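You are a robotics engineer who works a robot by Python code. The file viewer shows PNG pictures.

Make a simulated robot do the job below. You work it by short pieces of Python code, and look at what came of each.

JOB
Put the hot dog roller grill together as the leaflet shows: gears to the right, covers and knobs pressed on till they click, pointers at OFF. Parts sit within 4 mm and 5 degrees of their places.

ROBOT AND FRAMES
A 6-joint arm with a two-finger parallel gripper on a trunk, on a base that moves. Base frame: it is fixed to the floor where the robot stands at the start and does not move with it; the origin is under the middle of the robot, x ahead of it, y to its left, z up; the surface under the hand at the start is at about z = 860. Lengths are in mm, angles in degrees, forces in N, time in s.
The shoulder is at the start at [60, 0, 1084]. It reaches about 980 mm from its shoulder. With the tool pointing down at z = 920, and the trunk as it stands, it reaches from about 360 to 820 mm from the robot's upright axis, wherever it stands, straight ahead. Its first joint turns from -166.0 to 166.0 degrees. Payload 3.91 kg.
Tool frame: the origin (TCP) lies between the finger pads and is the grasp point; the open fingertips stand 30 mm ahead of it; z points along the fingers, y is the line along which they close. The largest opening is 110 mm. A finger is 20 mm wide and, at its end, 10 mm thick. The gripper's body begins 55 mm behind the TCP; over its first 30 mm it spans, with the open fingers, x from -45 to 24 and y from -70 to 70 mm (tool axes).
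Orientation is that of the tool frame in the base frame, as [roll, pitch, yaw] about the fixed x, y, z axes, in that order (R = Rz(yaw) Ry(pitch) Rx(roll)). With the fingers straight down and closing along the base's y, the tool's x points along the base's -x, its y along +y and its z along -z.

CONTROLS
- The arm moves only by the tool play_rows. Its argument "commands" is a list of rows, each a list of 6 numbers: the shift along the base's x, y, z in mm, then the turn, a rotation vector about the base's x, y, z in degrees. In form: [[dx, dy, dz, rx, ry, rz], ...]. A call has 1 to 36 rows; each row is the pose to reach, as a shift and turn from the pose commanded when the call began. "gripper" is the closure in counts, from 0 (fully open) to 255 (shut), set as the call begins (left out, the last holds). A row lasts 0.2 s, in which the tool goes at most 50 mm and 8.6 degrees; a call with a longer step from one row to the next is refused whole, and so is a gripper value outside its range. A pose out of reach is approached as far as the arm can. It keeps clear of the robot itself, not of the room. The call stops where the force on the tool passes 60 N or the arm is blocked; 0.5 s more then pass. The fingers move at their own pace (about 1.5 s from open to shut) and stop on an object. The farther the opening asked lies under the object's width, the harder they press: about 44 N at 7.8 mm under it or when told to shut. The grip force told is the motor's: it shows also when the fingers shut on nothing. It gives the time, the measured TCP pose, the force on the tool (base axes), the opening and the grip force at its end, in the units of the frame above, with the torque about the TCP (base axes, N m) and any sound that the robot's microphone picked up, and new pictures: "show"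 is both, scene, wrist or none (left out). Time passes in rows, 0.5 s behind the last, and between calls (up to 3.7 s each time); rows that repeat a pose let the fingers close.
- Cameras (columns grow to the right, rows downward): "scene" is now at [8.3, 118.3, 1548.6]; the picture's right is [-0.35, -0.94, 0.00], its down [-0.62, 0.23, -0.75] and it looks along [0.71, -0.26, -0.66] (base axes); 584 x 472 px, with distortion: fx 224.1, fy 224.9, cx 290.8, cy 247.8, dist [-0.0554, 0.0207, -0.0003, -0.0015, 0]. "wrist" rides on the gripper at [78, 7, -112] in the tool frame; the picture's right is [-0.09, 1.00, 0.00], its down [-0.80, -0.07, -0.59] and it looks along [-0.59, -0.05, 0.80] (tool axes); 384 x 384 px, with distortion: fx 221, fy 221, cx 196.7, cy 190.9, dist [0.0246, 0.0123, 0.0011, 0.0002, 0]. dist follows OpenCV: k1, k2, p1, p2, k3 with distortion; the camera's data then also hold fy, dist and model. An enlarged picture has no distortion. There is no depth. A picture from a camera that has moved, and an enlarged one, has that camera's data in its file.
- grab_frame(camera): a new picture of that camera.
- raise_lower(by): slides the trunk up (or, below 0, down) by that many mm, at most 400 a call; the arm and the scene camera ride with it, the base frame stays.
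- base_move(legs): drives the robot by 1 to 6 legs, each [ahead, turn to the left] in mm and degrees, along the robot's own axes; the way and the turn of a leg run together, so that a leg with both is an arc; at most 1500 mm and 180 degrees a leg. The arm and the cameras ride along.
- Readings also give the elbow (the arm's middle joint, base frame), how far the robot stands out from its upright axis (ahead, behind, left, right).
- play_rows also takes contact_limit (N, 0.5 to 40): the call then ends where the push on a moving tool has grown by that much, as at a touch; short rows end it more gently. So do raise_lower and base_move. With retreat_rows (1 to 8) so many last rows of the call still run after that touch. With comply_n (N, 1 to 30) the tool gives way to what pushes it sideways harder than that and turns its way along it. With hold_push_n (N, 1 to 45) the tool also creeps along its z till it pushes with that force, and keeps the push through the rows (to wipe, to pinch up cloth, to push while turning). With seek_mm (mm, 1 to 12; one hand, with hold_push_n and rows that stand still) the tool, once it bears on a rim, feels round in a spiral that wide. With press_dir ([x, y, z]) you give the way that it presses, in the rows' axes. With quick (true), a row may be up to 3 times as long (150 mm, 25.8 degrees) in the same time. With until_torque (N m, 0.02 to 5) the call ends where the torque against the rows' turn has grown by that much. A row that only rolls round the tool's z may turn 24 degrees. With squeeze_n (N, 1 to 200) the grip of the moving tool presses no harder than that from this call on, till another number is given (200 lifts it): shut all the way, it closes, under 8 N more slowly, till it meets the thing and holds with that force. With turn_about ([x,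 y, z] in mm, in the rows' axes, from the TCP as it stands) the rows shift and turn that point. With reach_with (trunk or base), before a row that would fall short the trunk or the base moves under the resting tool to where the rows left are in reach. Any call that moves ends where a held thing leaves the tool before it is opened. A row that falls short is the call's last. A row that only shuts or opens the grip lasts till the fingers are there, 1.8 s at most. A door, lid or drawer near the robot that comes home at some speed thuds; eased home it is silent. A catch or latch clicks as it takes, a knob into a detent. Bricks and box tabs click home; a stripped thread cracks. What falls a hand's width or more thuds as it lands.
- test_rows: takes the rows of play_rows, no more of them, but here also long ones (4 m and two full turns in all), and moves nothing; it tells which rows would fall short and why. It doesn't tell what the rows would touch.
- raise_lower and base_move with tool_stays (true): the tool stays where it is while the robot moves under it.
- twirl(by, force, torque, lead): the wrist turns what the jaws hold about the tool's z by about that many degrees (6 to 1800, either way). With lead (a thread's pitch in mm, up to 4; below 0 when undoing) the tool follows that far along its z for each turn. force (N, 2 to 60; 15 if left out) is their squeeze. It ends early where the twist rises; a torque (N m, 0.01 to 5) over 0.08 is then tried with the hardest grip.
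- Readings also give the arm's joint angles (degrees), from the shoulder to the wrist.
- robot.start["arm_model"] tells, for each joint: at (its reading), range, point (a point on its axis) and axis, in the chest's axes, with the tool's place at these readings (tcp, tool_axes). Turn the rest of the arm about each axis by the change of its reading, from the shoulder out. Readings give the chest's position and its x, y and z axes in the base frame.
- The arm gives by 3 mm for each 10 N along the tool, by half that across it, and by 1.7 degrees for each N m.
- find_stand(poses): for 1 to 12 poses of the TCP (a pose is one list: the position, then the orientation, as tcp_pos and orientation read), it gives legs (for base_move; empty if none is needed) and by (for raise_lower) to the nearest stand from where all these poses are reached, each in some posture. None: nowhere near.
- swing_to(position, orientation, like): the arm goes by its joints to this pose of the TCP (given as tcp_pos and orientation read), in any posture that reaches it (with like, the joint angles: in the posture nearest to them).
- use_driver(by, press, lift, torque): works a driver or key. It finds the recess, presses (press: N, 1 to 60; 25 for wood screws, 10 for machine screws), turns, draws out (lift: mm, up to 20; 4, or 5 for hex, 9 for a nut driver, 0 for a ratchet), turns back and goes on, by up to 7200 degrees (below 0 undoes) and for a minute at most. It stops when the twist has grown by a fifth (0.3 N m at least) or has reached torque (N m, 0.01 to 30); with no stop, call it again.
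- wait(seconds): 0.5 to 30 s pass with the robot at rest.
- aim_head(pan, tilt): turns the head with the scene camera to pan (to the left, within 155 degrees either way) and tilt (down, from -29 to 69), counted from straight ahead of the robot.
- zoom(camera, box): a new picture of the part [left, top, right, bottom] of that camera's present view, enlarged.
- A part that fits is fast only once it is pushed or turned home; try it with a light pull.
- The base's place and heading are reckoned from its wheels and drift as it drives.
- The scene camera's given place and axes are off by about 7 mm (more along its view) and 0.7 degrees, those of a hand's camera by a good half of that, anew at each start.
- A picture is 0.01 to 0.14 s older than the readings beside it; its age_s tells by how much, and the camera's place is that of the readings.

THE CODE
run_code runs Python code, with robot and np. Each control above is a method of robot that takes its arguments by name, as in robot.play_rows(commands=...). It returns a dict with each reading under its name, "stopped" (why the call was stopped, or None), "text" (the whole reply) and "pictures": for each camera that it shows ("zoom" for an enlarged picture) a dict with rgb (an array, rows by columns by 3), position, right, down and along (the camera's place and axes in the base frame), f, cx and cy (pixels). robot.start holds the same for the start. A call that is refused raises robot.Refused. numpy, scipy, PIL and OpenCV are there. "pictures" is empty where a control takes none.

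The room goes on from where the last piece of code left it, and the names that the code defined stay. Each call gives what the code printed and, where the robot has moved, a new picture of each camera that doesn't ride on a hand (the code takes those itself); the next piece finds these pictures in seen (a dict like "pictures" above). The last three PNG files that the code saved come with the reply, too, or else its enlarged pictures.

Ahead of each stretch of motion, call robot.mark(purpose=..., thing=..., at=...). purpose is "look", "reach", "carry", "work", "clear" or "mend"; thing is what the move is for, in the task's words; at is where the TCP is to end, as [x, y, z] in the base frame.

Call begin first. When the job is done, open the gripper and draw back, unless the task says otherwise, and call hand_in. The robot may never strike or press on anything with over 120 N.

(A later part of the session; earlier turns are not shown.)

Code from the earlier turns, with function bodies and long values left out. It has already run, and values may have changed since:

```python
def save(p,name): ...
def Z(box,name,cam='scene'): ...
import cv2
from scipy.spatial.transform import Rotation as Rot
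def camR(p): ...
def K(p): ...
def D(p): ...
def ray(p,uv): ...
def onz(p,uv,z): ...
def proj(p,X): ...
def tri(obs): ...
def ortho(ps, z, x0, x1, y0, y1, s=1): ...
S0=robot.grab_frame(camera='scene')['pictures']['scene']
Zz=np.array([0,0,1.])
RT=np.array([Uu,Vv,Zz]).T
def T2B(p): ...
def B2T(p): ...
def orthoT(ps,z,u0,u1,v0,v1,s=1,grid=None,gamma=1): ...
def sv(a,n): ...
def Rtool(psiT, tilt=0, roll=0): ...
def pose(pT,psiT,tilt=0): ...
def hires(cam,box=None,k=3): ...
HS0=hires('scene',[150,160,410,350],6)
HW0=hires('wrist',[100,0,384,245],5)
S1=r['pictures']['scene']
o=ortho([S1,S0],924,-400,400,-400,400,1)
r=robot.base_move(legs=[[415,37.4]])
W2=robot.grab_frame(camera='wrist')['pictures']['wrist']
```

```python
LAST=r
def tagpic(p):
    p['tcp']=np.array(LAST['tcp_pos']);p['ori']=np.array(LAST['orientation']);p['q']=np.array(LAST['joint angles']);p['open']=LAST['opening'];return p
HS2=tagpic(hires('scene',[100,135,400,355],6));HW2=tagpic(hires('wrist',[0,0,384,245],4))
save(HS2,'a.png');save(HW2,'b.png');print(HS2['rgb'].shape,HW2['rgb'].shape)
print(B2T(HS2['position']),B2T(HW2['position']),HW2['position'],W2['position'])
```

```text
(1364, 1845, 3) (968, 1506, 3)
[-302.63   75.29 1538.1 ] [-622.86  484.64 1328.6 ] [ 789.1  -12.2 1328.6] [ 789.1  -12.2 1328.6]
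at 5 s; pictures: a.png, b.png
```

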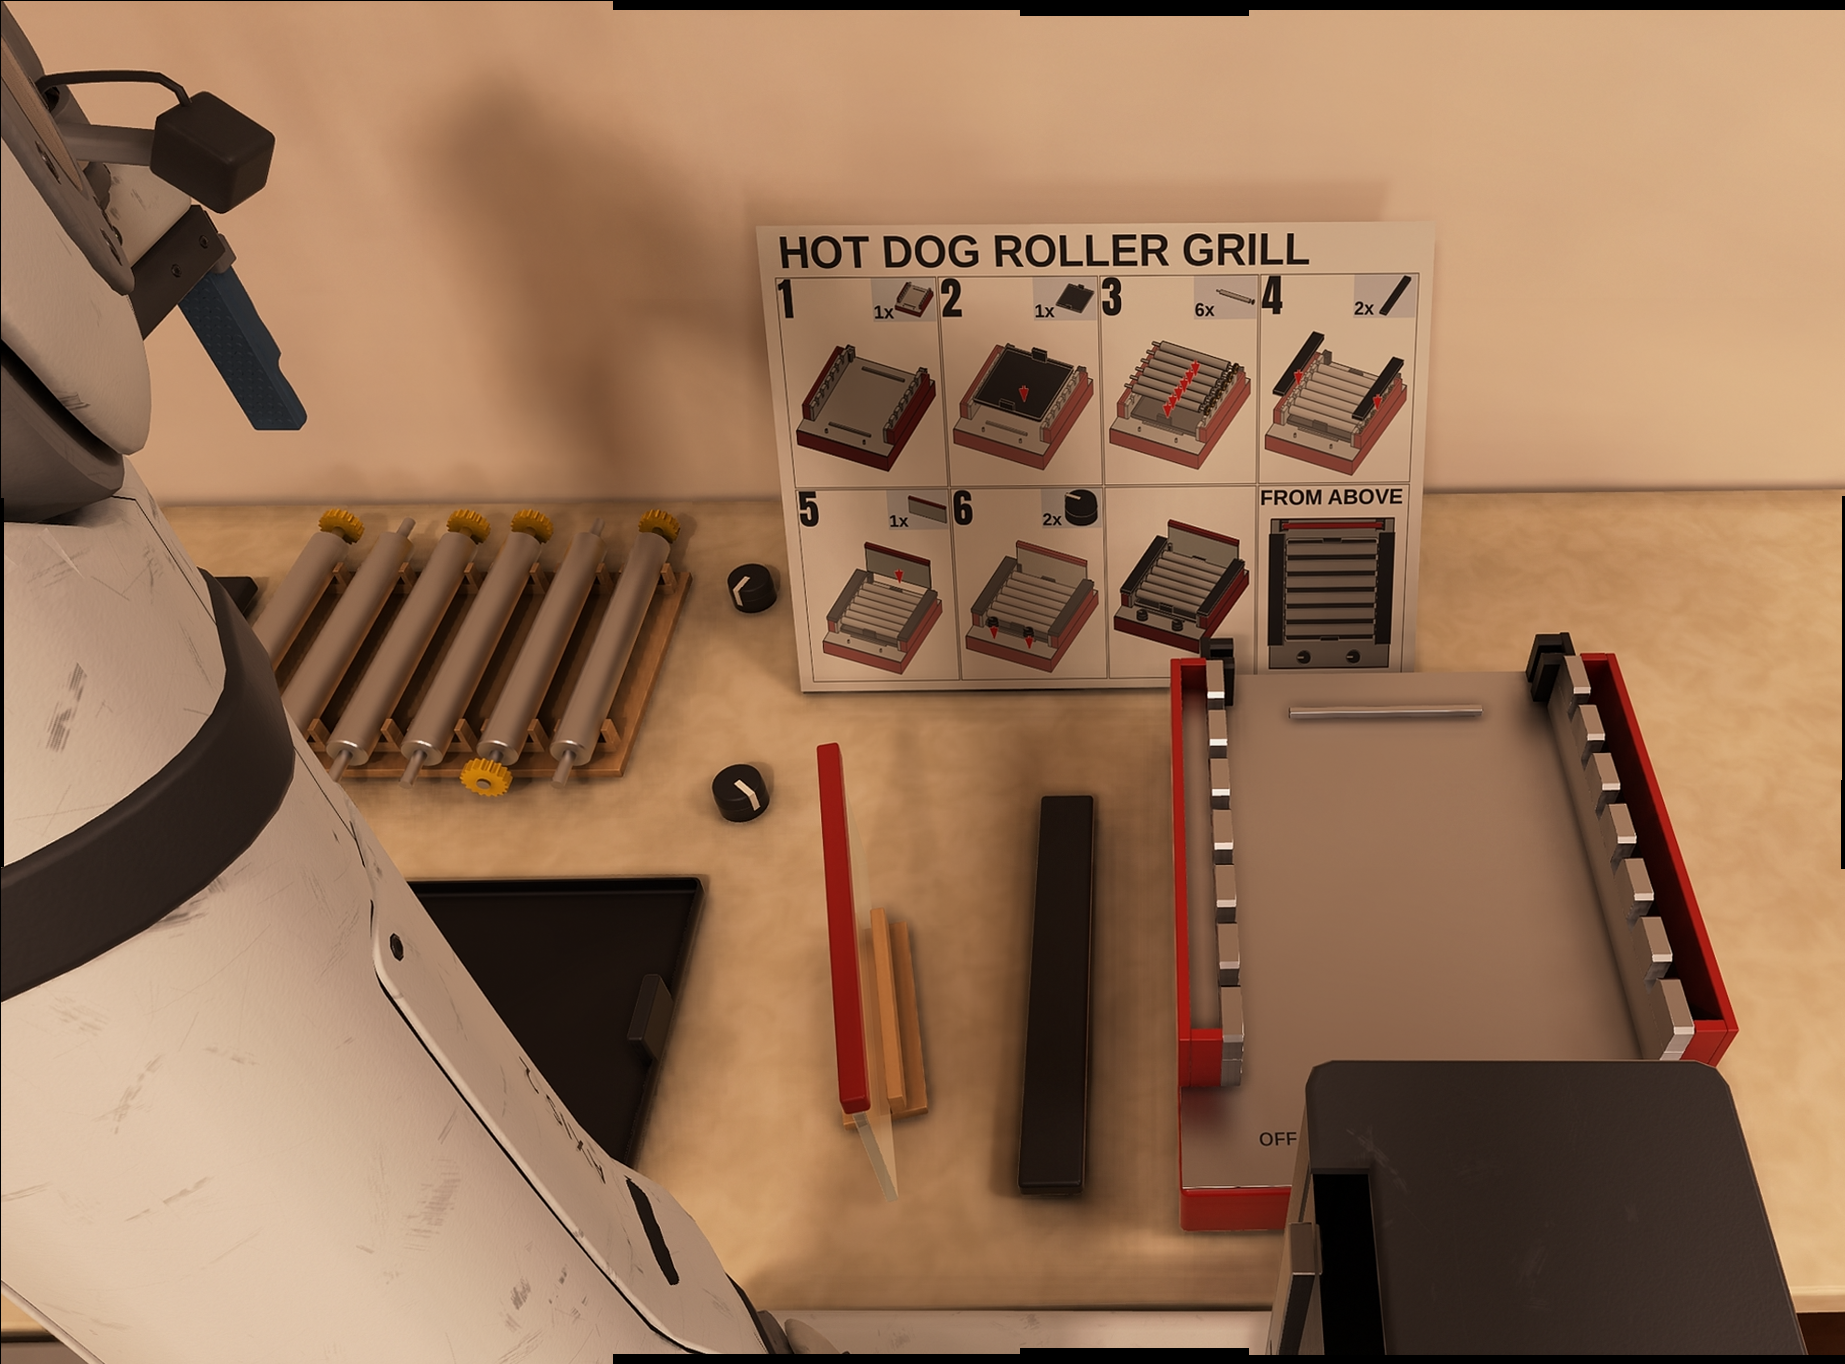

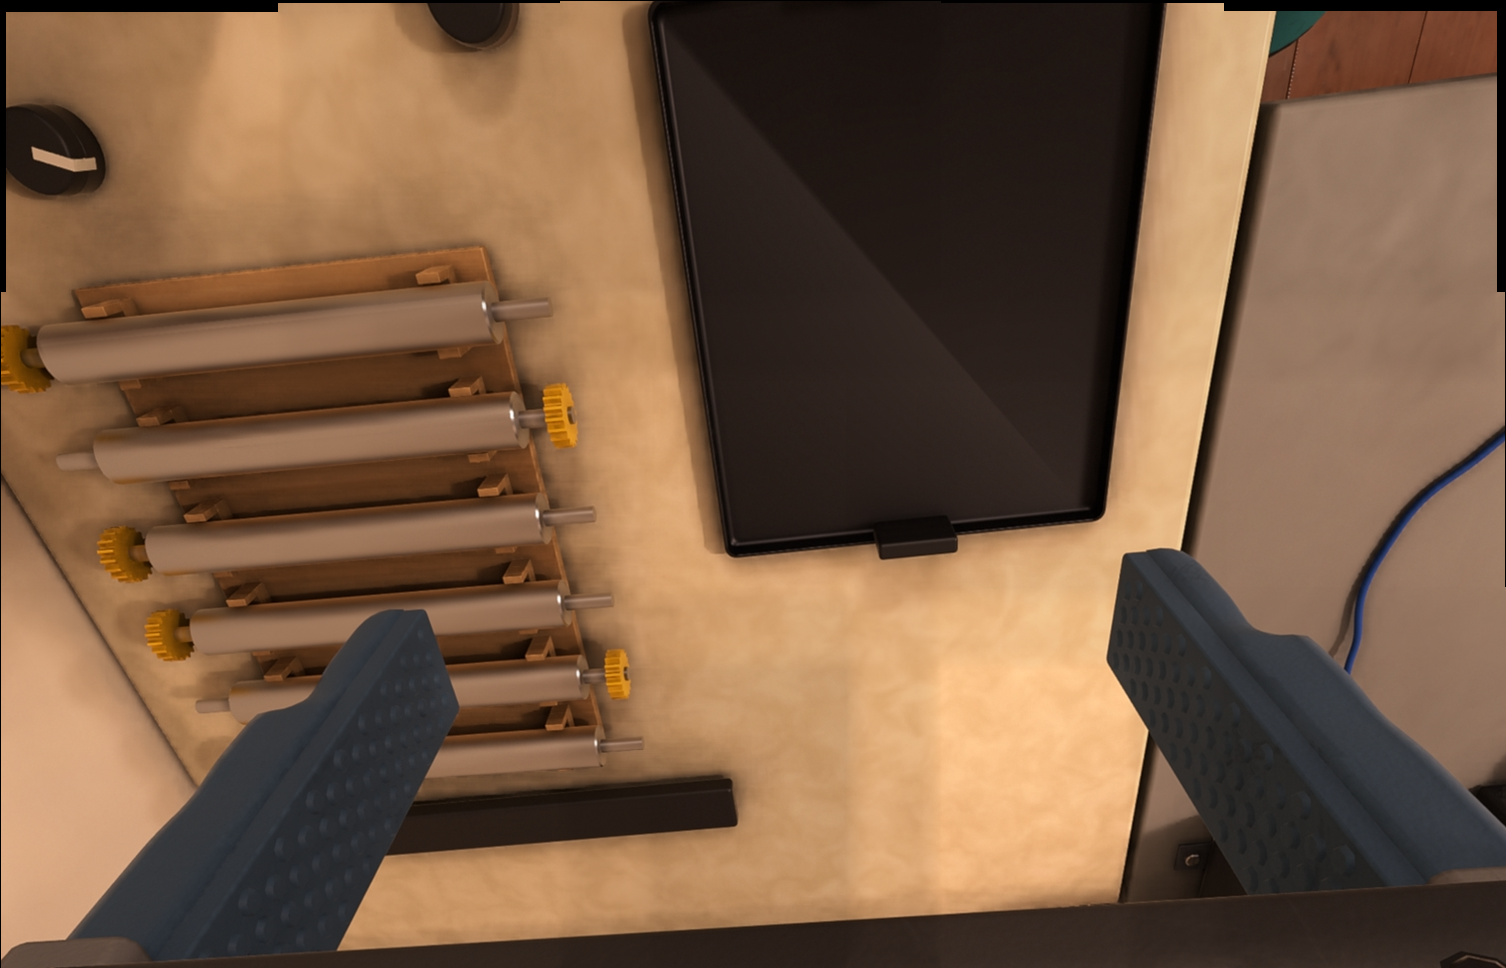

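```python
from scipy.optimize import least_squares
HS0['stand']=0;HW0['stand']=0
for p in (HS0,HW0): p['tcp']=np.array(robot.start['tcp_pos']);p['ori']=np.array(robot.start['orientation']);p['open']=109.8
PICS=dict(HS0=HS0,HW0=HW0,HS2=HS2,HW2=HW2)
OBS={
'LBL':dict(HS0=(1143,488),HS2=(1171,659),HW0=(627,1141)),
'LFL':dict(HS0=(971,713),HS2=(1178,1041)),
'RBR':dict(HS2=(1614,653),HW0=(155,752)),
'RFR':dict(HS2=(1738,1030),HW0=(751,157)),
'deckFL':dict(HS0=(924,829),HS2=(1181,1189),HW0=(1236,670)),
'railBL':dict(HS0=(1227,575),HS2=(1290,711),HW0=(526,986)),
'railBR':dict(HS0=(1400,635),HS2=(1481,709),HW0=(331,815)),
'railFL':dict(HS0=(1083,809),HW0=(1017,638)),'railFR':dict(HS0=(1279,901),HW0=(843,370)),
'O1':dict(HS0=(1006,829),HS2=(1266,1139),HW0=(1135,635)),
'O2':dict(HS0=(1186,916),HW0=(992,398)),
'shaftL':dict(HS0=(1063,845),HW0=(1104,573)),'shaftR':dict(HS0=(1253,937),HW0=(950,303)),
'gBot':dict(HS0=(742,759),HS2=(894,1199),HW0=(1256,865)),
'gN':dict(HS0=(733,637),HS2=(854,1100)),'gF':dict(HS0=(853,438),HS2=(828,745)),
'lfTL':dict(HS0=(983,82),HS2=(757,226)),'lfBL':dict(HS0=(884,438),HS2=(801,691)),
'r1':dict(HS0=(693,424),HS2=(560,782),HW2=(549,307)),'r2':dict(HS0=(649,405),HS2=(484,784),HW2=(574,415)),
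'r3':dict(HS0=(609,386),HS2=(406,784),HW2=(594,514)),'r4':dict(HS0=(565,371),HW2=(611,600)),
'r5':dict(HS0=(526,355),HW2=(627,674)),'r6':dict(HS0=(486,337),HW2=(642,743)),
'rackNR':dict(HS0=(738,437),HS2=(621,772),HW2=(483,248)),'rackFR':dict(HS0=(857,339),HS2=(691,573),HW2=(74,290)),
'trFR':dict(HS0=(743,516),HS2=(702,878),HW2=(651,3)),'trFL':dict(HS0=(526,428),HW2=(727,556)),'trNL':dict(HS0=(349,556),HW2=(1105,518)),
'k2in':dict(HS0=(890,351),HS2=(750,577),HW2=(32,153)),
}
def crops(items,name,half=20,s=5,cols=7,gamma=.7):
    ims=[]
    for lab,p,uv in items:
        M=np.array([[s,0,-(uv[0]-half)*s],[0,s,-(uv[1]-half)*s]],float)
        im=cv2.warpAffine(p['rgb'],M,(2*half*s,2*half*s),flags=cv2.INTER_CUBIC);im=(255*(im/255.)**gamma).astype(np.uint8)
        c=half*s
        for a,b in [((c-14,c),(c-4,c)),((c+4,c),(c+14,c)),((c,c-14),(c,c-4)),((c,c+4),(c,c+14))]: cv2.line(im,a,b,(0,255,255),1)
        cv2.putText(im,lab,(3,12),0,.42,(0,255,0));im[0]=255;im[:,0]=255;ims.append(im)
    while len(ims)%cols: ims.append(np.zeros_like(ims[0]))
    sv(np.vstack([np.hstack(ims[i:i+cols]) for i in range(0,len(ims),cols)]),name)
its=[(n+' '+k,PICS[k],uv) for n,d in OBS.items() for k,uv in d.items()]
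crops(its[:42],'a.png');crops(its[42:],'b.png')
def Rt(p): return Rot.from_euler('xyz',p['ori'],degrees=True).as_matrix()
print(proj(HW2,np.array([[10,54.9,30],[-10,54.9,30],[10,-54.9,30],[-10,-54.9,30]])@Rt(HW2).T+HW2['tcp']))
for p in (HW0,HW2): print((p['position']-p['tcp'])@Rt(p),Rot.from_matrix(Rt(p).T@camR(p)).as_rotvec(degrees=True))
```

```text
[[1078.51  564.32]
 [1065.71  664.78]
 [ 452.4   615.22]
 [ 483.86  708.66]]
[  78.91    7.36 -110.8 ] [-27.57 -30.1   91.39]
[  78.32    7.87 -111.14] [-27.55 -30.16  91.54]
at 5 s; pictures: a.png, b.png
```

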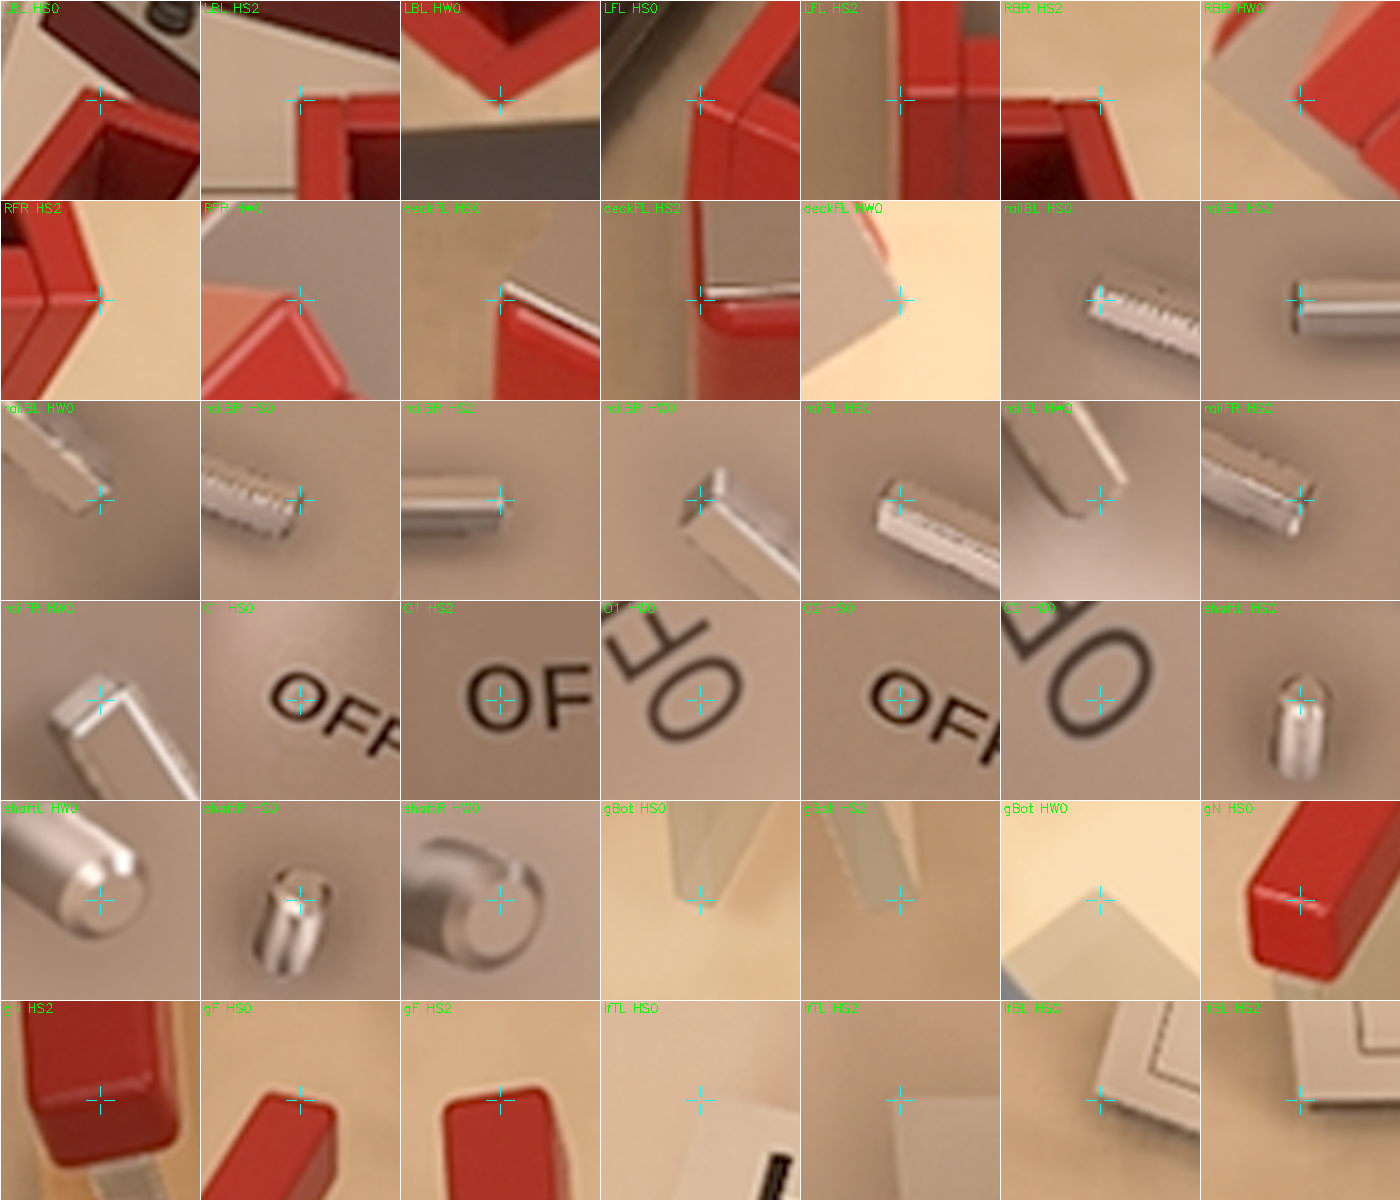

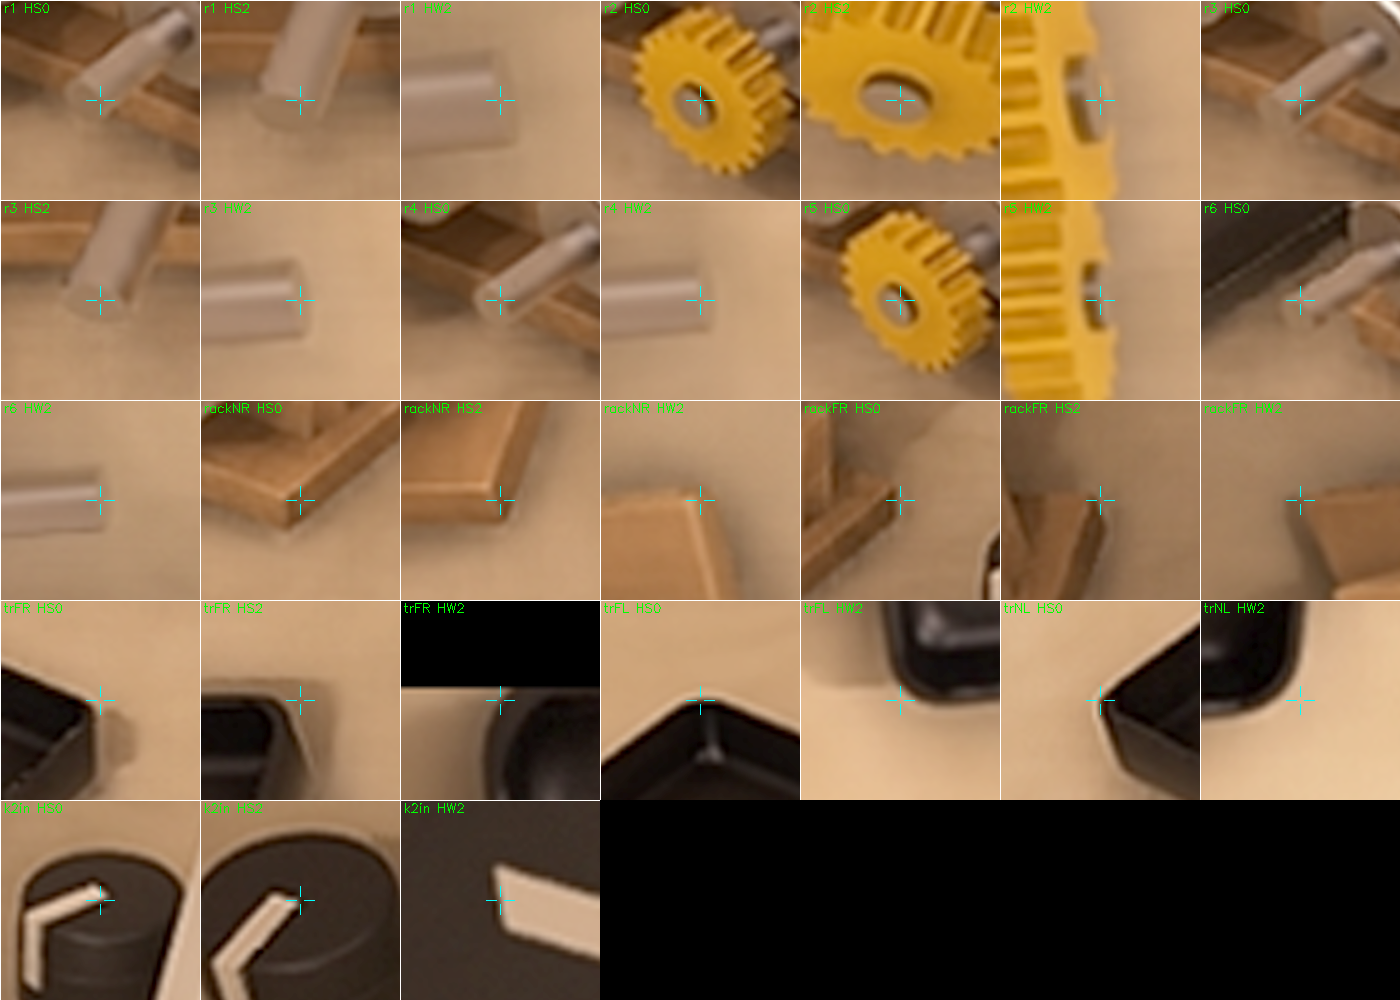

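```python
def adj(n,k,dx,dy,s=5): OBS[n][k]=(OBS[n][k][0]+dx/s,OBS[n][k][1]+dy/s)
for a in [('LBL','HS0',-14,-13),('LBL','HS2',-3,-2),('LBL','HW0',0,2),('LFL','HS0',-3,-3),('LFL','HS2',0,-8),('RBR','HW0',-3,-5),('RFR','HW0',-10,-2),('deckFL','HS0',0,-6),('deckFL','HS2',-2,-3),('deckFL','HW0',3,6),
 ('railBL','HS0',0,-10),('railBL','HS2',0,-5),('railBL','HW0',-6,3),('railBR','HS0',0,-2),('railBR','HS2',2,-8),('railBR','HW0',3,8),('railFL','HS0',-8,-5),('railFL','HW0',0,0),('railFR','HS0',2,-2),('railFR','HW0',0,13),
 ('O1','HS0',-2,-2),('O1','HS2',-2,0),('O1','HW0',-4,0),('O2','HS0',-1,-2),('O2','HW0',0,-15),('shaftL','HS0',4,-8),('shaftL','HW0',3,-2),('shaftR','HS0',0,-12),('shaftR','HW0',-3,20),
 ('gBot','HS0',-6,2),('gBot','HS2',-8,5),('gBot','HW0',0,-10),('gN','HS0',-10,0),('gN','HS2',-8,-10),('gF','HS2',-5,-6),('lfTL','HS2',-6,-2),('lfBL','HS0',-5,-8),('lfBL','HS2',2,0),
 ('r1','HS0',-14,0),('r1','HS2',-12,8),('r1','HW2',8,0),('r2','HS0',-4,5),('r2','HS2',-4,-3),('r2','HW2',-15,12),('r3','HS0',-22,10),('r3','HS2',-3,-2),('r3','HW2',2,-2),('r4','HS0',-8,3),('r4','HW2',4,-4),('r5','HS0',-2,3),('r5','HW2',-3,-3),('r6','HS0',-3,4),('r6','HW2',2,-2),
 ('rackNR','HS0',-14,0),('rackNR','HS2',-10,-10),('rackNR','HW2',-8,-5),('rackFR','HS0',-5,-14),('rackFR','HS2',-2,-8),('rackFR','HW2',0,-3),('k2in','HS0',0,-9),('k2in','HS2',-12,-4),('k2in','HW2',2,-2),('trFL','HS0',3,-8),('trFL','HW2',-3,6),('trNL','HS0',-8,0),('trNL','HW2',-6,12),('trFR','HS0',0,2),('trFR','HS2',-12,-5)]: adj(*a)
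del OBS['trFR']['HW2']
CAL=dict(w=np.zeros(6),s=np.zeros(6),b=np.zeros(3),pp={})
def corr(p,name=None,cal=None):
    cal=cal or CAL
    d=cal['w' if p['cam']=='wrist' else 's'];R=camR(p);U_,_,V_=np.linalg.svd(R);R=U_@V_
    pos=np.array(p['position'],float)+R@d[:3];R=R@Rot.from_rotvec(np.radians(d[3:])).as_matrix()
    if name in cal['pp']:
        e=cal['pp'][name];pos=pos+e[:3];R=Rot.from_rotvec(np.radians(e[3:])).as_matrix()@R
    if p.get('stand',1)==0:
        b=cal['b'];Rb=Rot.from_euler('z',b[2],degrees=True).as_matrix();pos=Rb@pos+[b[0],b[1],0];R=Rb@R
    q=dict(p);q.update(position=pos,right=R[:,0],down=R[:,1],along=R[:,2]);return q
def C(name): return corr(PICS[name],name)
PT={}
def BA(sp=.4,sr=.06,extra=None,verbose=True):
    global CAL
    names=[n for n in OBS if len(OBS[n])>=2];pk=sorted({k for n in names for k in OBS[n]})
    X0=np.array([tri([(C(k),uv) for k,uv in OBS[n].items()])[0] for n in names])
    x0=np.r_[CAL['w'],CAL['s'],CAL['b'],np.concatenate([CAL['pp'].get(k,np.zeros(6)) for k in pk]),X0.ravel()]
    idx={k:([i for i,n in enumerate(names) if k in OBS[n]]) for k in pk};uvs={k:np.array([OBS[names[i]][k] for i in idx[k]]) for k in pk}
    def un(x): return dict(w=x[:6],s=x[6:12],b=x[12:15],pp={k:x[15+6*i:21+6*i] for i,k in enumerate(pk)}),x[15+6*len(pk):].reshape(-1,3)
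    sig={k:np.sqrt(.8**2+(.25*PICS[k]['f']/np.linalg.norm(X0[idx[k]]-PICS[k]['position'],axis=1))**2)[:,None] for k in pk}
    def f(x):
        cal,X=un(x);rs=[]
        for k in pk: rs.append(((proj(corr(PICS[k],k,cal),X[idx[k]])-uvs[k])/sig[k]).ravel())
        rs+=[cal['w']/[3,3,6,.4,.4,.4],cal['s']/[6,6,10,.7,.7,.7],cal['b']/[10,10,1]]+[cal['pp'][k]/([sp]*3+[sr]*3)/(2 if PICS[k]['cam']=='scene' else 1) for k in pk]
        if extra: rs.append(extra(cal,dict(zip(names,X))))
        return np.concatenate(rs)
    s=least_squares(f,x0,loss='soft_l1',f_scale=2,x_scale='jac')
    CAL,X=un(s.x);sd=np.sqrt(np.diag(np.linalg.inv(s.jac.T@s.jac)))
    print('w',CAL['w'],sd[:6]);print('s',CAL['s'],sd[6:12]);print('b',CAL['b'],sd[12:15],'cost',s.cost,len(s.fun)-len(x0))
    for k in pk: print(k,CAL['pp'][k])
    for i,n in enumerate(names):
        PT[n]=B2T(X[i])
        e={k:round(float(np.linalg.norm(proj(C(k),X[i])[0]-uv)),1) for k,uv in OBS[n].items()}
        if verbose: print(n,PT[n],sd[15+6*len(pk)+3*i:][:3],e)
BA()
```

```text
w [ 0.48 -0.36  3.9   0.02  0.02  0.09] [2.83 2.67 5.2  0.23 0.27 0.25]
s [ -5.63  -1.94 -15.38   0.06   0.28  -0.04] [3.84 3.73 3.69 0.23 0.27 0.22]
b [ 2.35 -0.77  0.51] [2.59 2.3  0.14] cost 12.0734248166832 54
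HS0 [-0.11  0.04  0.18 -0.02 -0.    0.03]
HS2 [ 0.11  0.   -0.11  0.01 -0.   -0.04]
HW0 [ 0.03 -0.01 -0.01  0.01 -0.   -0.01]
HW2 [-0.03  0.   -0.   -0.01 -0.    0.01]
LBL [-311.6   620.56  976.62] [4.52 3.75 6.27] {'HS0': 0.3, 'HS2': 0.2, 'HW0': 0.1}
LFL [-307.01  372.17  977.12] [3.38 2.53 6.57] {'HS0': 0.4, 'HS2': 0.3}
RBR [-47.26 625.28 976.94] [4.06 4.74 6.33] {'HS2': 0.3, 'HW0': 0.2}
RFR [-42.47 377.5  976.54] [3.06 3.41 6.16] {'HS2': 0.1, 'HW0': 0.1}
deckFL [-305.72  321.23  927.5 ] [3.04 2.29 6.66] {'HS0': 0.9, 'HS2': 0.2, 'HW0': 0.5}
railBL [-238.51  617.3   934.69] [4.31 4.03 6.53] {'HS0': 1.6, 'HS2': 0.5, 'HW0': 1.5}
railBR [-119.93  619.17  935.35] [4.09 4.48 6.53] {'HS0': 0.8, 'HS2': 0.6, 'HW0': 0.6}
railFL [-234.11  378.3   934.26] [3.13 2.74 6.54] {'HS0': 0.8, 'HW0': 0.6}
railFR [-115.87  380.51  933.65] [3.04 3.18 6.49] {'HS0': 0.1, 'HW0': 0.1}
O1 [-264.97  344.84  929.31] [3.03 2.48 6.59] {'HS0': 0.3, 'HS2': 0.4, 'HW0': 0.4}
O2 [-155.41  347.09  929.01] [2.91 2.9  6.54] {'HS0': 0.2, 'HW0': 0.1}
shaftL [-229.33  345.77  939.8 ] [2.98 2.62 6.51] {'HS0': 0.8, 'HW0': 0.6}
shaftR [-119.7   347.75  939.97] [2.91 3.03 6.46] {'HS0': 0.4, 'HW0': 0.3}
gBot [-451.38  336.02  876.53] [3.72 2.22 7.13] {'HS0': 1.1, 'HS2': 0.3, 'HW0': 0.9}
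gN [-451.7   336.69  989.45] [3.89 2.12 6.61] {'HS0': 0.1, 'HS2': 0.1}
gF [-498.56  541.48  991.04] [5.1  3.12 6.53] {'HS0': 0.1, 'HS2': 0.1}
lfTL [-566.48  835.7  1134.16] [7.73 5.32 6.03] {'HS0': 0.8, 'HS2': 0.7}
lfBL [-562.95  685.68  876.81] [6.26 4.01 7.35] {'HS0': 0.3, 'HS2': 0.2}
r1 [-689.03  584.96  901.32] [5.05 3.21 6.37] {'HS0': 0.3, 'HS2': 0.3, 'HW2': 0.2}
r2 [-735.97  586.67  899.82] [5.31 3.31 6.41] {'HS0': 0.5, 'HS2': 0.3, 'HW2': 0.2}
r3 [-782.08  584.65  902.06] [5.58 3.42 6.44] {'HS0': 0.4, 'HS2': 0.3, 'HW2': 0.1}
r4 [-829.29  585.12  901.58] [5.94 3.56 6.57] {'HS0': 0.2, 'HW2': 0.2}
r5 [-875.12  585.87  901.35] [6.32 3.73 6.64] {'HS0': 0.1, 'HW2': 0.0}
r6 [-921.1   584.24  904.56] [6.72 3.92 6.69] {'HS0': 0.6, 'HW2': 0.4}
rackNR [-666.43  615.08  878.27] [5.17 3.32 6.53] {'HS0': 0.2, 'HS2': 0.5, 'HW2': 0.5}
rackFR [-666.8   803.59  878.35] [6.3  4.29 6.79] {'HS0': 0.3, 'HS2': 0.4, 'HW2': 0.1}
trFR [-591.3   525.9   887.04] [5.43 3.03 7.23] {'HS0': 0.2, 'HS2': 0.1}
trFL [-818.41  523.71  884.44] [5.53 3.41 6.6 ] {'HS0': 0.0, 'HW2': 0.0}
trNL [-814.23  326.83  885.95] [4.55 3.24 6.55] {'HS0': 0.5, 'HW2': 0.4}
k2in [-616.61  782.44  893.12] [5.85 4.13 6.61] {'HS0': 0.1, 'HS2': 0.1, 'HW2': 0.1}
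at 5 s; pictures: none, as the robot has not moved
```

```python
FING=[('HW2',+1,+1,(1124,553)),('HW2',-1,+1,(1108,660)),('HW2',1,-1,(426,611)),('HW2',-1,-1,(459,707))]
crops([(str(f[1:3]),PICS[f[0]],f[3]) for f in FING]+[('s',HS2,(275,420))],'a.png',half=40,s=4,cols=3,gamma=.6)
def extra(cal,X):
    rs=[]
    for k,sx,sy,uv in FING:
        p=PICS[k];c=dict(cal);c['pp']={}
        # use mean nominal mount so that reading noise drops out
        q=dict(p);q.update(position=MOUNT_P,right=MOUNT_R[:,0],down=MOUNT_R[:,1],along=MOUNT_R[:,2],stand=1)
        rs.append((proj(corr(q,None,c),[sx*9.6,sy*p['open']/2,30])[0]-uv)/(p['f']/150*1.0))
    return np.concatenate(rs)
MOUNT_P=np.mean([(p['position']-p['tcp'])@Rt(p) for p in (HW0,HW2)],0)
MOUNT_R=Rot.from_matrix([Rt(p).T@camR(p) for p in (HW0,HW2)]).mean().as_matrix()
BA(extra=extra);print(extra(CAL,None))
print(proj(C('HS2'),np.array([[10,-54.9,30],[-10,-54.9,30],[10,-64.9,30]])@Rt(HW2).T+HW2['tcp']))
```

```text
w [-1.48 -0.79 15.84  0.02  0.1  -0.07] [0.83 0.76 1.24 0.23 0.24 0.18]
s [-7.64  2.06 -9.55  0.02  0.14 -0.19] [3.76 3.02 2.28 0.22 0.24 0.17]
b [-1.16 -2.33  0.53] [1.78 1.98 0.14] cost 14.507246042045303 62
HS0 [-0.03 -0.    0.12 -0.01 -0.02  0.03]
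HS2 [ 0.07  0.12 -0.11  0.01  0.02 -0.03]
HW0 [ 0.01 -0.   -0.    0.01 -0.   -0.01]
HW2 [-0.02 -0.03 -0.   -0.01 -0.    0.01]
LBL [-315.66  626.6   963.08] [2.23 1.94 2.55] {'HS0': 0.3, 'HS2': 0.2, 'HW0': 0.1}
LFL [-310.09  375.66  963.71] [2.18 1.53 3.3 ] {'HS0': 0.4, 'HS2': 0.3}
RBR [-48.58 632.33 963.45] [2.16 2.49 2.73] {'HS2': 0.3, 'HW0': 0.3}
RFR [-42.82 381.99 963.31] [2.08 1.89 2.52] {'HS2': 0.1, 'HW0': 0.1}
deckFL [-308.58  324.2   913.47] [1.94 1.4  2.95] {'HS0': 0.9, 'HS2': 0.3, 'HW0': 0.5}
railBL [-241.78  623.57  920.71] [2.13 2.15 2.76] {'HS0': 1.5, 'HS2': 0.5, 'HW0': 1.5}
railBR [-121.97  625.87  921.45] [2.1  2.4  2.82] {'HS0': 0.9, 'HS2': 0.6, 'HW0': 0.6}
railFL [-236.41  382.11  920.37] [1.94 1.57 2.82] {'HS0': 0.8, 'HW0': 0.6}
railFR [-116.94  384.77  919.87] [2.   1.81 2.79] {'HS0': 0.1, 'HW0': 0.1}
O1 [-267.48  348.2   915.35] [1.91 1.46 2.86] {'HS0': 0.3, 'HS2': 0.4, 'HW0': 0.3}
O2 [-156.78  350.87  915.14] [1.95 1.73 2.82] {'HS0': 0.1, 'HW0': 0.1}
shaftL [-231.47  349.27  925.97] [1.92 1.57 2.81] {'HS0': 0.8, 'HW0': 0.6}
shaftR [-120.7   351.66  926.25] [1.98 1.79 2.76] {'HS0': 0.3, 'HW0': 0.2}
gBot [-455.9   338.61  861.8 ] [2.29 1.31 3.38] {'HS0': 1.2, 'HS2': 0.2, 'HW0': 0.9}
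gN [-456.2   339.29  976.11] [2.67 1.21 3.46] {'HS0': 0.2, 'HS2': 0.1}
gF [-504.21  545.82  977.84] [3.22 1.72 3.35] {'HS0': 0.1, 'HS2': 0.1}
lfTL [-573.68  842.13 1122.58] [5.44 3.6  3.29] {'HS0': 0.8, 'HS2': 0.6}
lfBL [-569.67  690.92  862.56] [3.98 2.33 4.12] {'HS0': 0.3, 'HS2': 0.2}
r1 [-696.45  588.46  887.64] [1.99 1.25 2.39] {'HS0': 0.4, 'HS2': 0.4, 'HW2': 0.3}
r2 [-743.82  590.02  886.12] [2.19 1.33 2.46] {'HS0': 0.5, 'HS2': 0.2, 'HW2': 0.3}
r3 [-790.37  587.84  888.35] [2.41 1.42 2.53] {'HS0': 0.3, 'HS2': 0.3, 'HW2': 0.0}
r4 [-838.08  588.18  887.74] [2.76 1.55 2.77] {'HS0': 0.2, 'HW2': 0.2}
r5 [-884.39  588.79  887.47] [3.14 1.7  2.89] {'HS0': 0.0, 'HW2': 0.0}
r6 [-930.84  587.01  890.66] [3.57 1.88 3.02] {'HS0': 0.6, 'HW2': 0.5}
rackNR [-673.75  618.94  864.34] [2.12 1.32 2.53] {'HS0': 0.1, 'HS2': 0.5, 'HW2': 0.4}
rackFR [-674.75  809.24  864.37] [2.9  2.02 3.09] {'HS0': 0.3, 'HS2': 0.3, 'HW2': 0.1}
trFR [-597.82  529.65  872.77] [3.45 1.55 3.9 ] {'HS0': 0.2, 'HS2': 0.1}
trFL [-826.9   526.22  870.43] [2.49 1.54 2.67] {'HS0': 0.0, 'HW2': 0.0}
trNL [-822.05  327.51  871.9 ] [2.06 1.7  2.49] {'HS0': 0.5, 'HW2': 0.4}
k2in [-624.    788.03  879.33] [2.5  1.87 2.86] {'HS0': 0.2, 'HS2': 0.1, 'HW2': 0.1}
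[-0.12  0.07 -0.37  0.2   0.06 -0.43  0.39  0.21]
[[304.65 427.8 ]
 [258.55 427.6 ]
 [314.55 414.04]]
at 5 s; pictures: a.png
```

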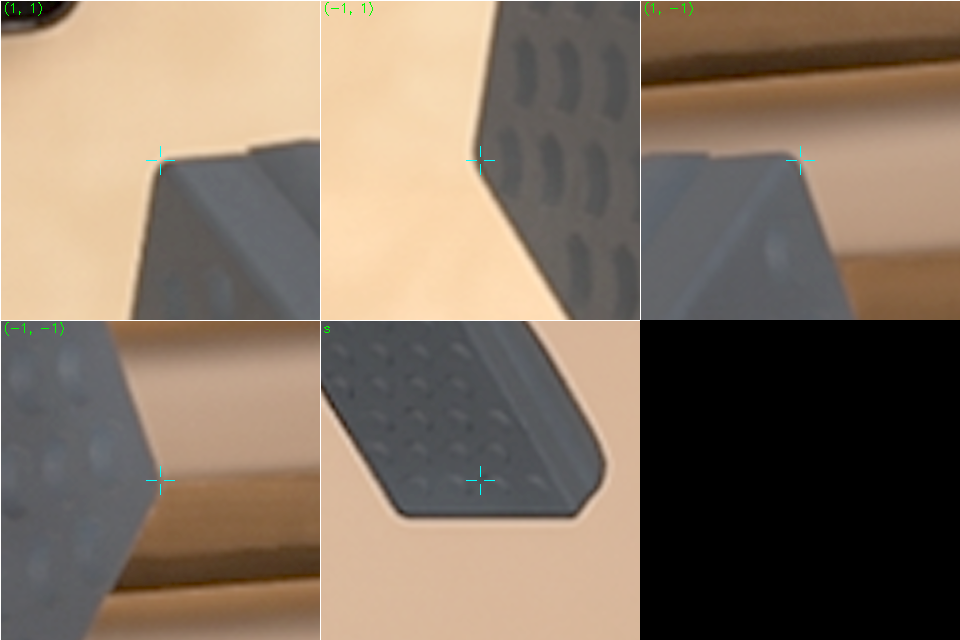

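```python
def frame(u,v,ang,z=0):
    return T2B([u,v,z]),RT@Rot.from_euler('z',ang,degrees=True).as_matrix()
def plane(p,O,A,B,a0,a1,b0,b1,s=4,grid=10,gamma=.75,lab=1):
    us=a0+np.arange(int((a1-a0)*s))/s;vs=b1-np.arange(int((b1-b0)*s))/s
    V,U=np.meshgrid(vs,us,indexing='ij');P=(O+U[...,None]*A+V[...,None]*B).reshape(-1,3)
    uv=proj(p,P).reshape(U.shape+(2,)).astype(np.float32)
    out=cv2.remap(p['rgb'],uv[...,0],uv[...,1],cv2.INTER_CUBIC);out=(255*(out/255.)**gamma).astype(np.uint8)
    if grid:
        ov=out.copy();gu=np.arange(np.ceil(a0/grid)*grid,a1,grid);gv=np.arange(np.ceil(b0/grid)*grid,b1,grid)
        for u in gu: c=int(round((u-a0)*s));cv2.line(ov,(c,0),(c,out.shape[0]),(0,255,255),1)
        for v in gv: r=int(round((b1-v)*s));cv2.line(ov,(0,r),(out.shape[1],r),(0,255,255),1)
        out=cv2.addWeighted(out,.75,ov,.25,0)
        for u in gu:
            if round(u/grid)%lab==0: cv2.putText(out,'%d'%u,(int(round((u-a0)*s))+1,11),0,.36,(0,255,255))
        for v in gv:
            if round(v/grid)%lab==0: cv2.putText(out,'%d'%v,(1,int(round((b1-v)*s))-2),0,.36,(0,255,255))
    return out
def top(p,F,z,*a,**k): return plane(p,F[0]+[0,0,z],F[1][:,0],F[1][:,1],*a,**k)
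def sideU(p,F,u,*a,**k): return plane(p,F[0]+F[1][:,0]*u,F[1][:,1],Zz,*a,**k)
def sideV(p,F,v,*a,**k): return plane(p,F[0]+F[1][:,1]*v,F[1][:,0],Zz,*a,**k)
G=frame(-179.3,504.1,1.3);T0=frame(0,0,0)
sv(top(C('HW0'),G,963,-150,150,-140,170),'a.png');sv(top(C('HS2'),G,963,-150,150,-140,170),'b.png')
sv(top(C('HW2'),T0,887.7,-1040,-590,570,860,s=3.3),'c.png')
```

```text
at 5 s; pictures: a.png, b.png, c.png
```

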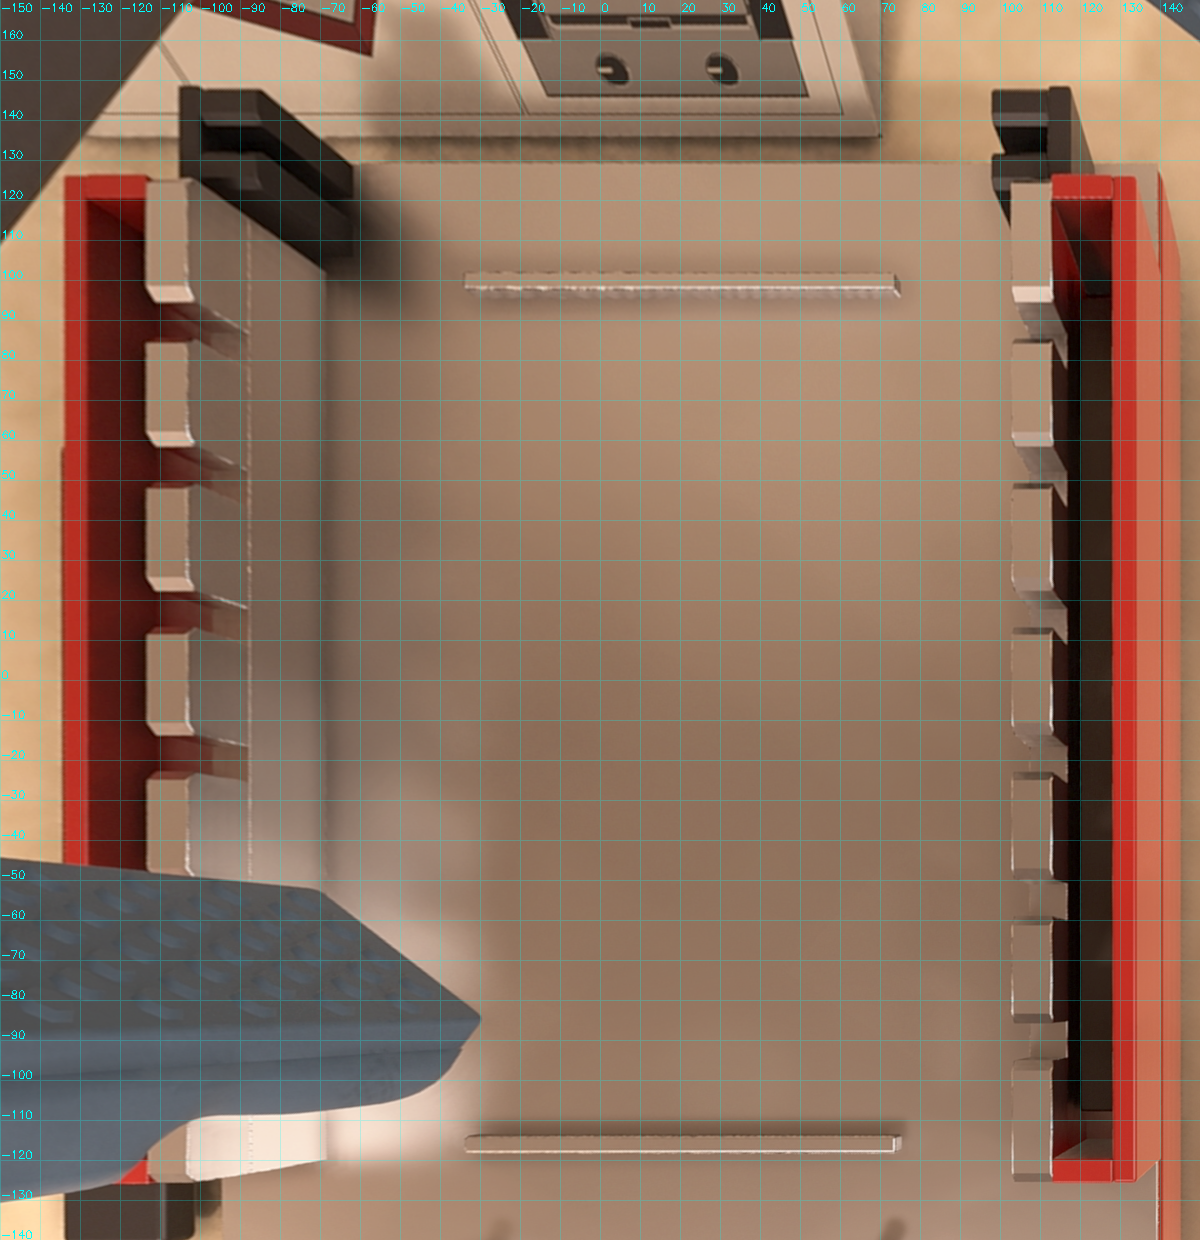

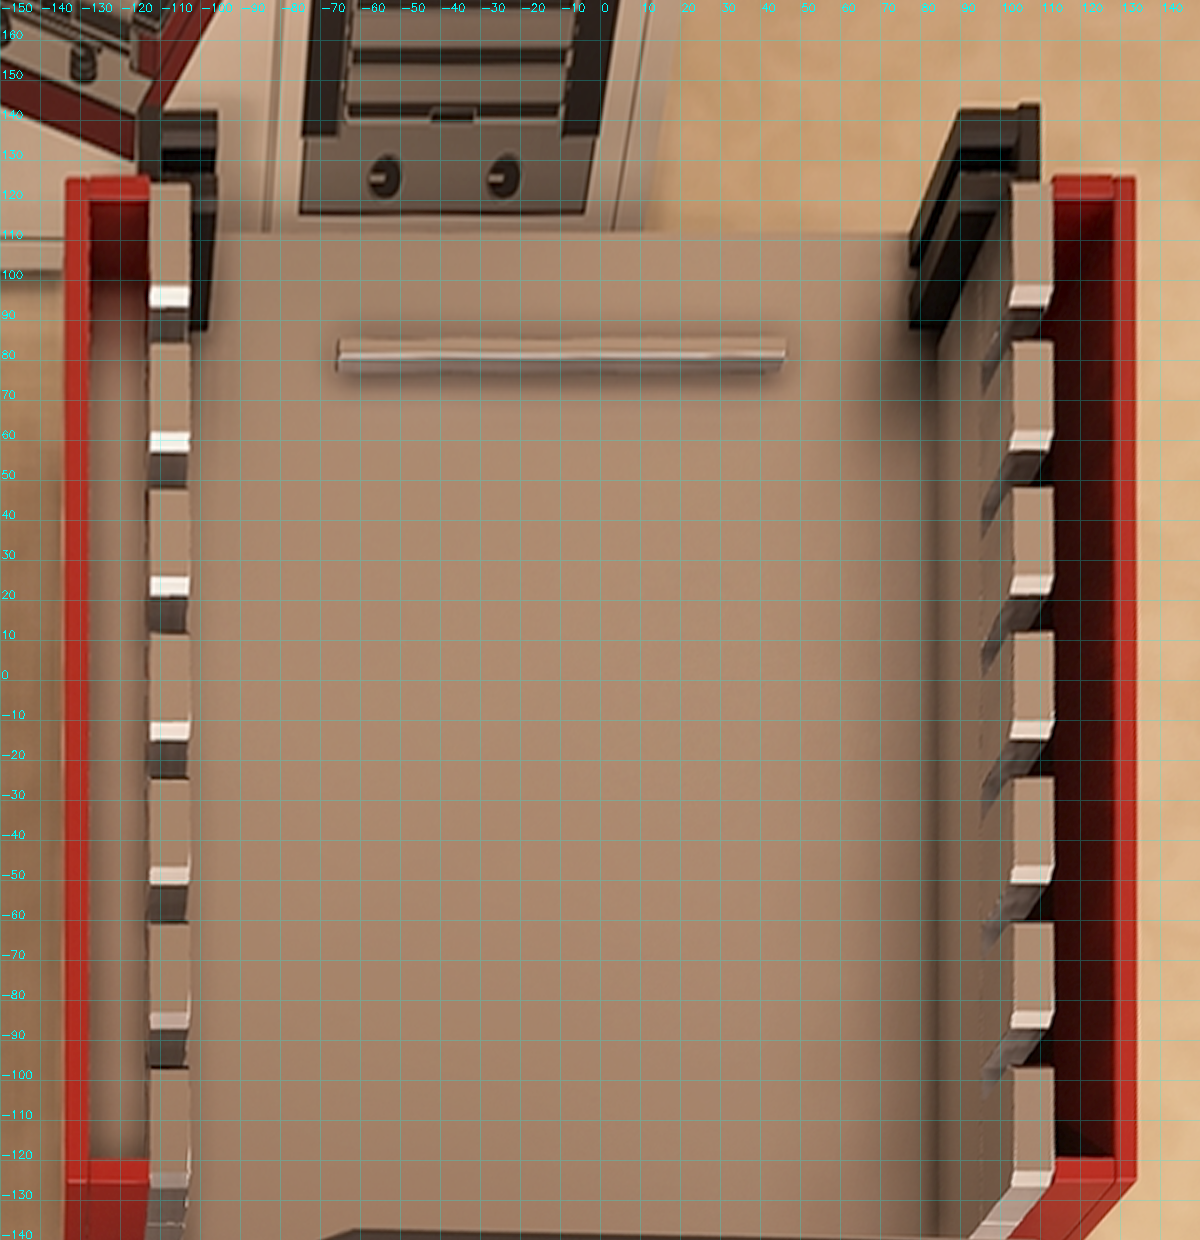

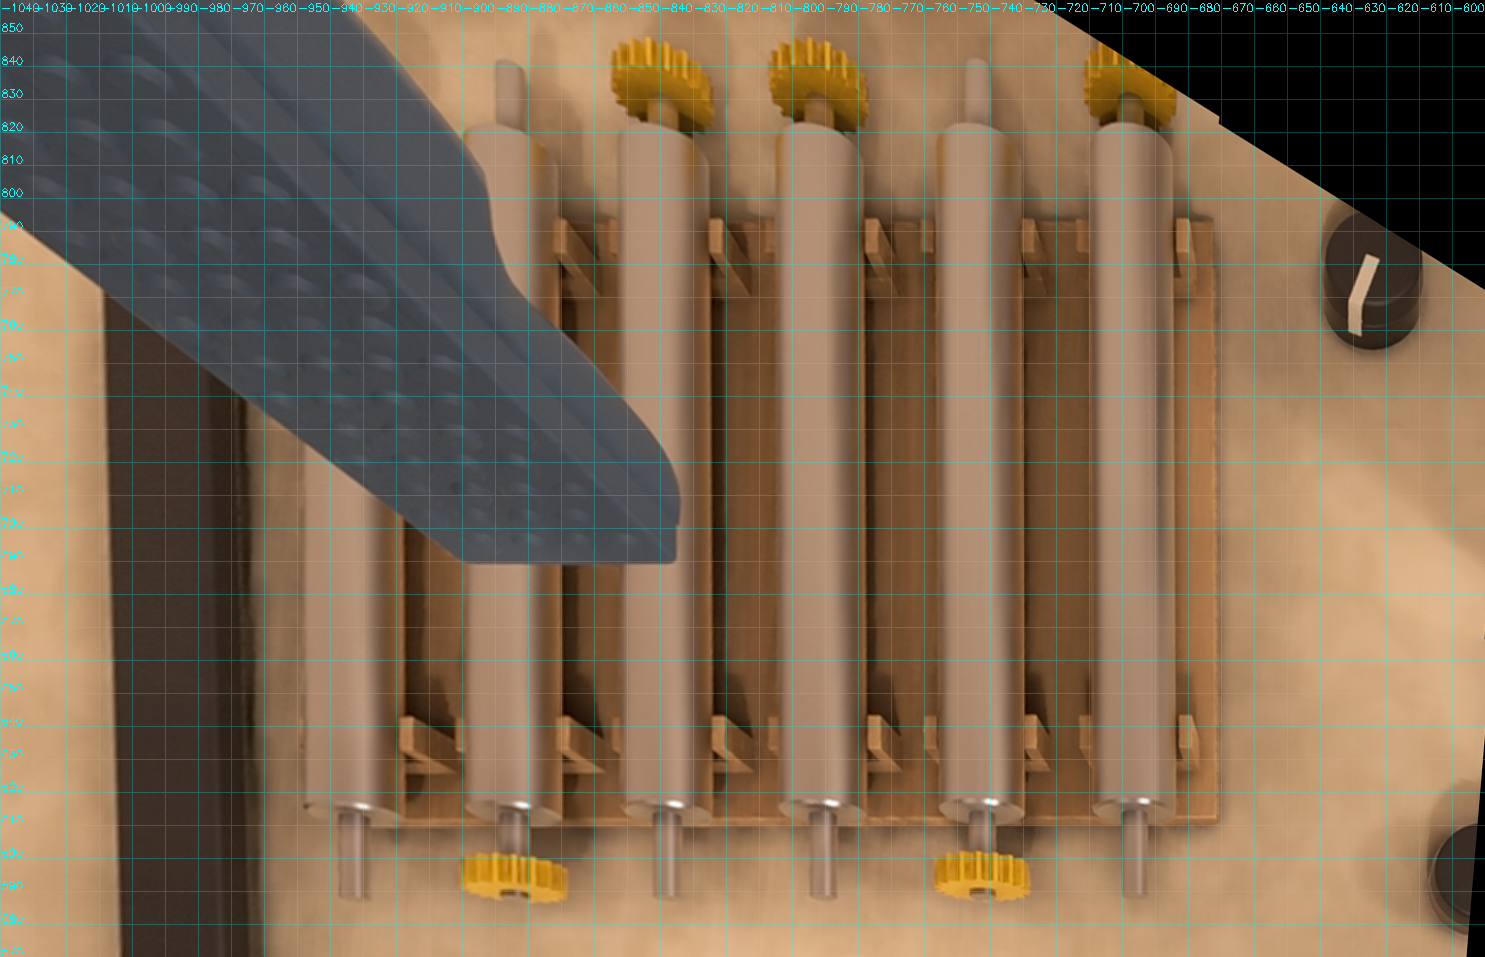

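```python
def toolcam(p):
    q=dict(p);q.update(position=MOUNT_P,right=MOUNT_R[:,0],down=MOUNT_R[:,1],along=MOUNT_R[:,2],stand=1);return corr(q)
ex,ey,ez=np.eye(3)
a=plane(toolcam(HW2),ex*10,ey,-ez,45,85,-36,30,s=10,grid=5)
b=sideU(C('HW0'),G,-103,-30,160,905,980,s=5,grid=5,lab=2)
def stack(ims,ax=1):
    n=max(i.shape[1-ax] for i in ims)
    return np.concatenate([np.pad(i,((0,n-i.shape[0] if ax else 3),(0,3 if ax else n-i.shape[1]),(0,0))) for i in ims],ax)
sv(stack([a,b]),'a.png')
crops([('tabR HS0',HS0,(660,580)),('tabR HS2',HS2,(650,1020)),('tabL HS0',HS0,(442,485)),('tabL HW2',HW2,(915,538))],'b.png',half=60,s=5,cols=2,gamma=.45)
sv(stack([top(C('HW2'),T0,872,-850,-580,310,545,s=2.8,gamma=.5,lab=2),top(C('HS0'),T0,872,-850,-580,310,545,s=2.8,gamma=.5,lab=2)]),'c.png')
```

```text
at 5 s; pictures: a.png, b.png, c.png
```

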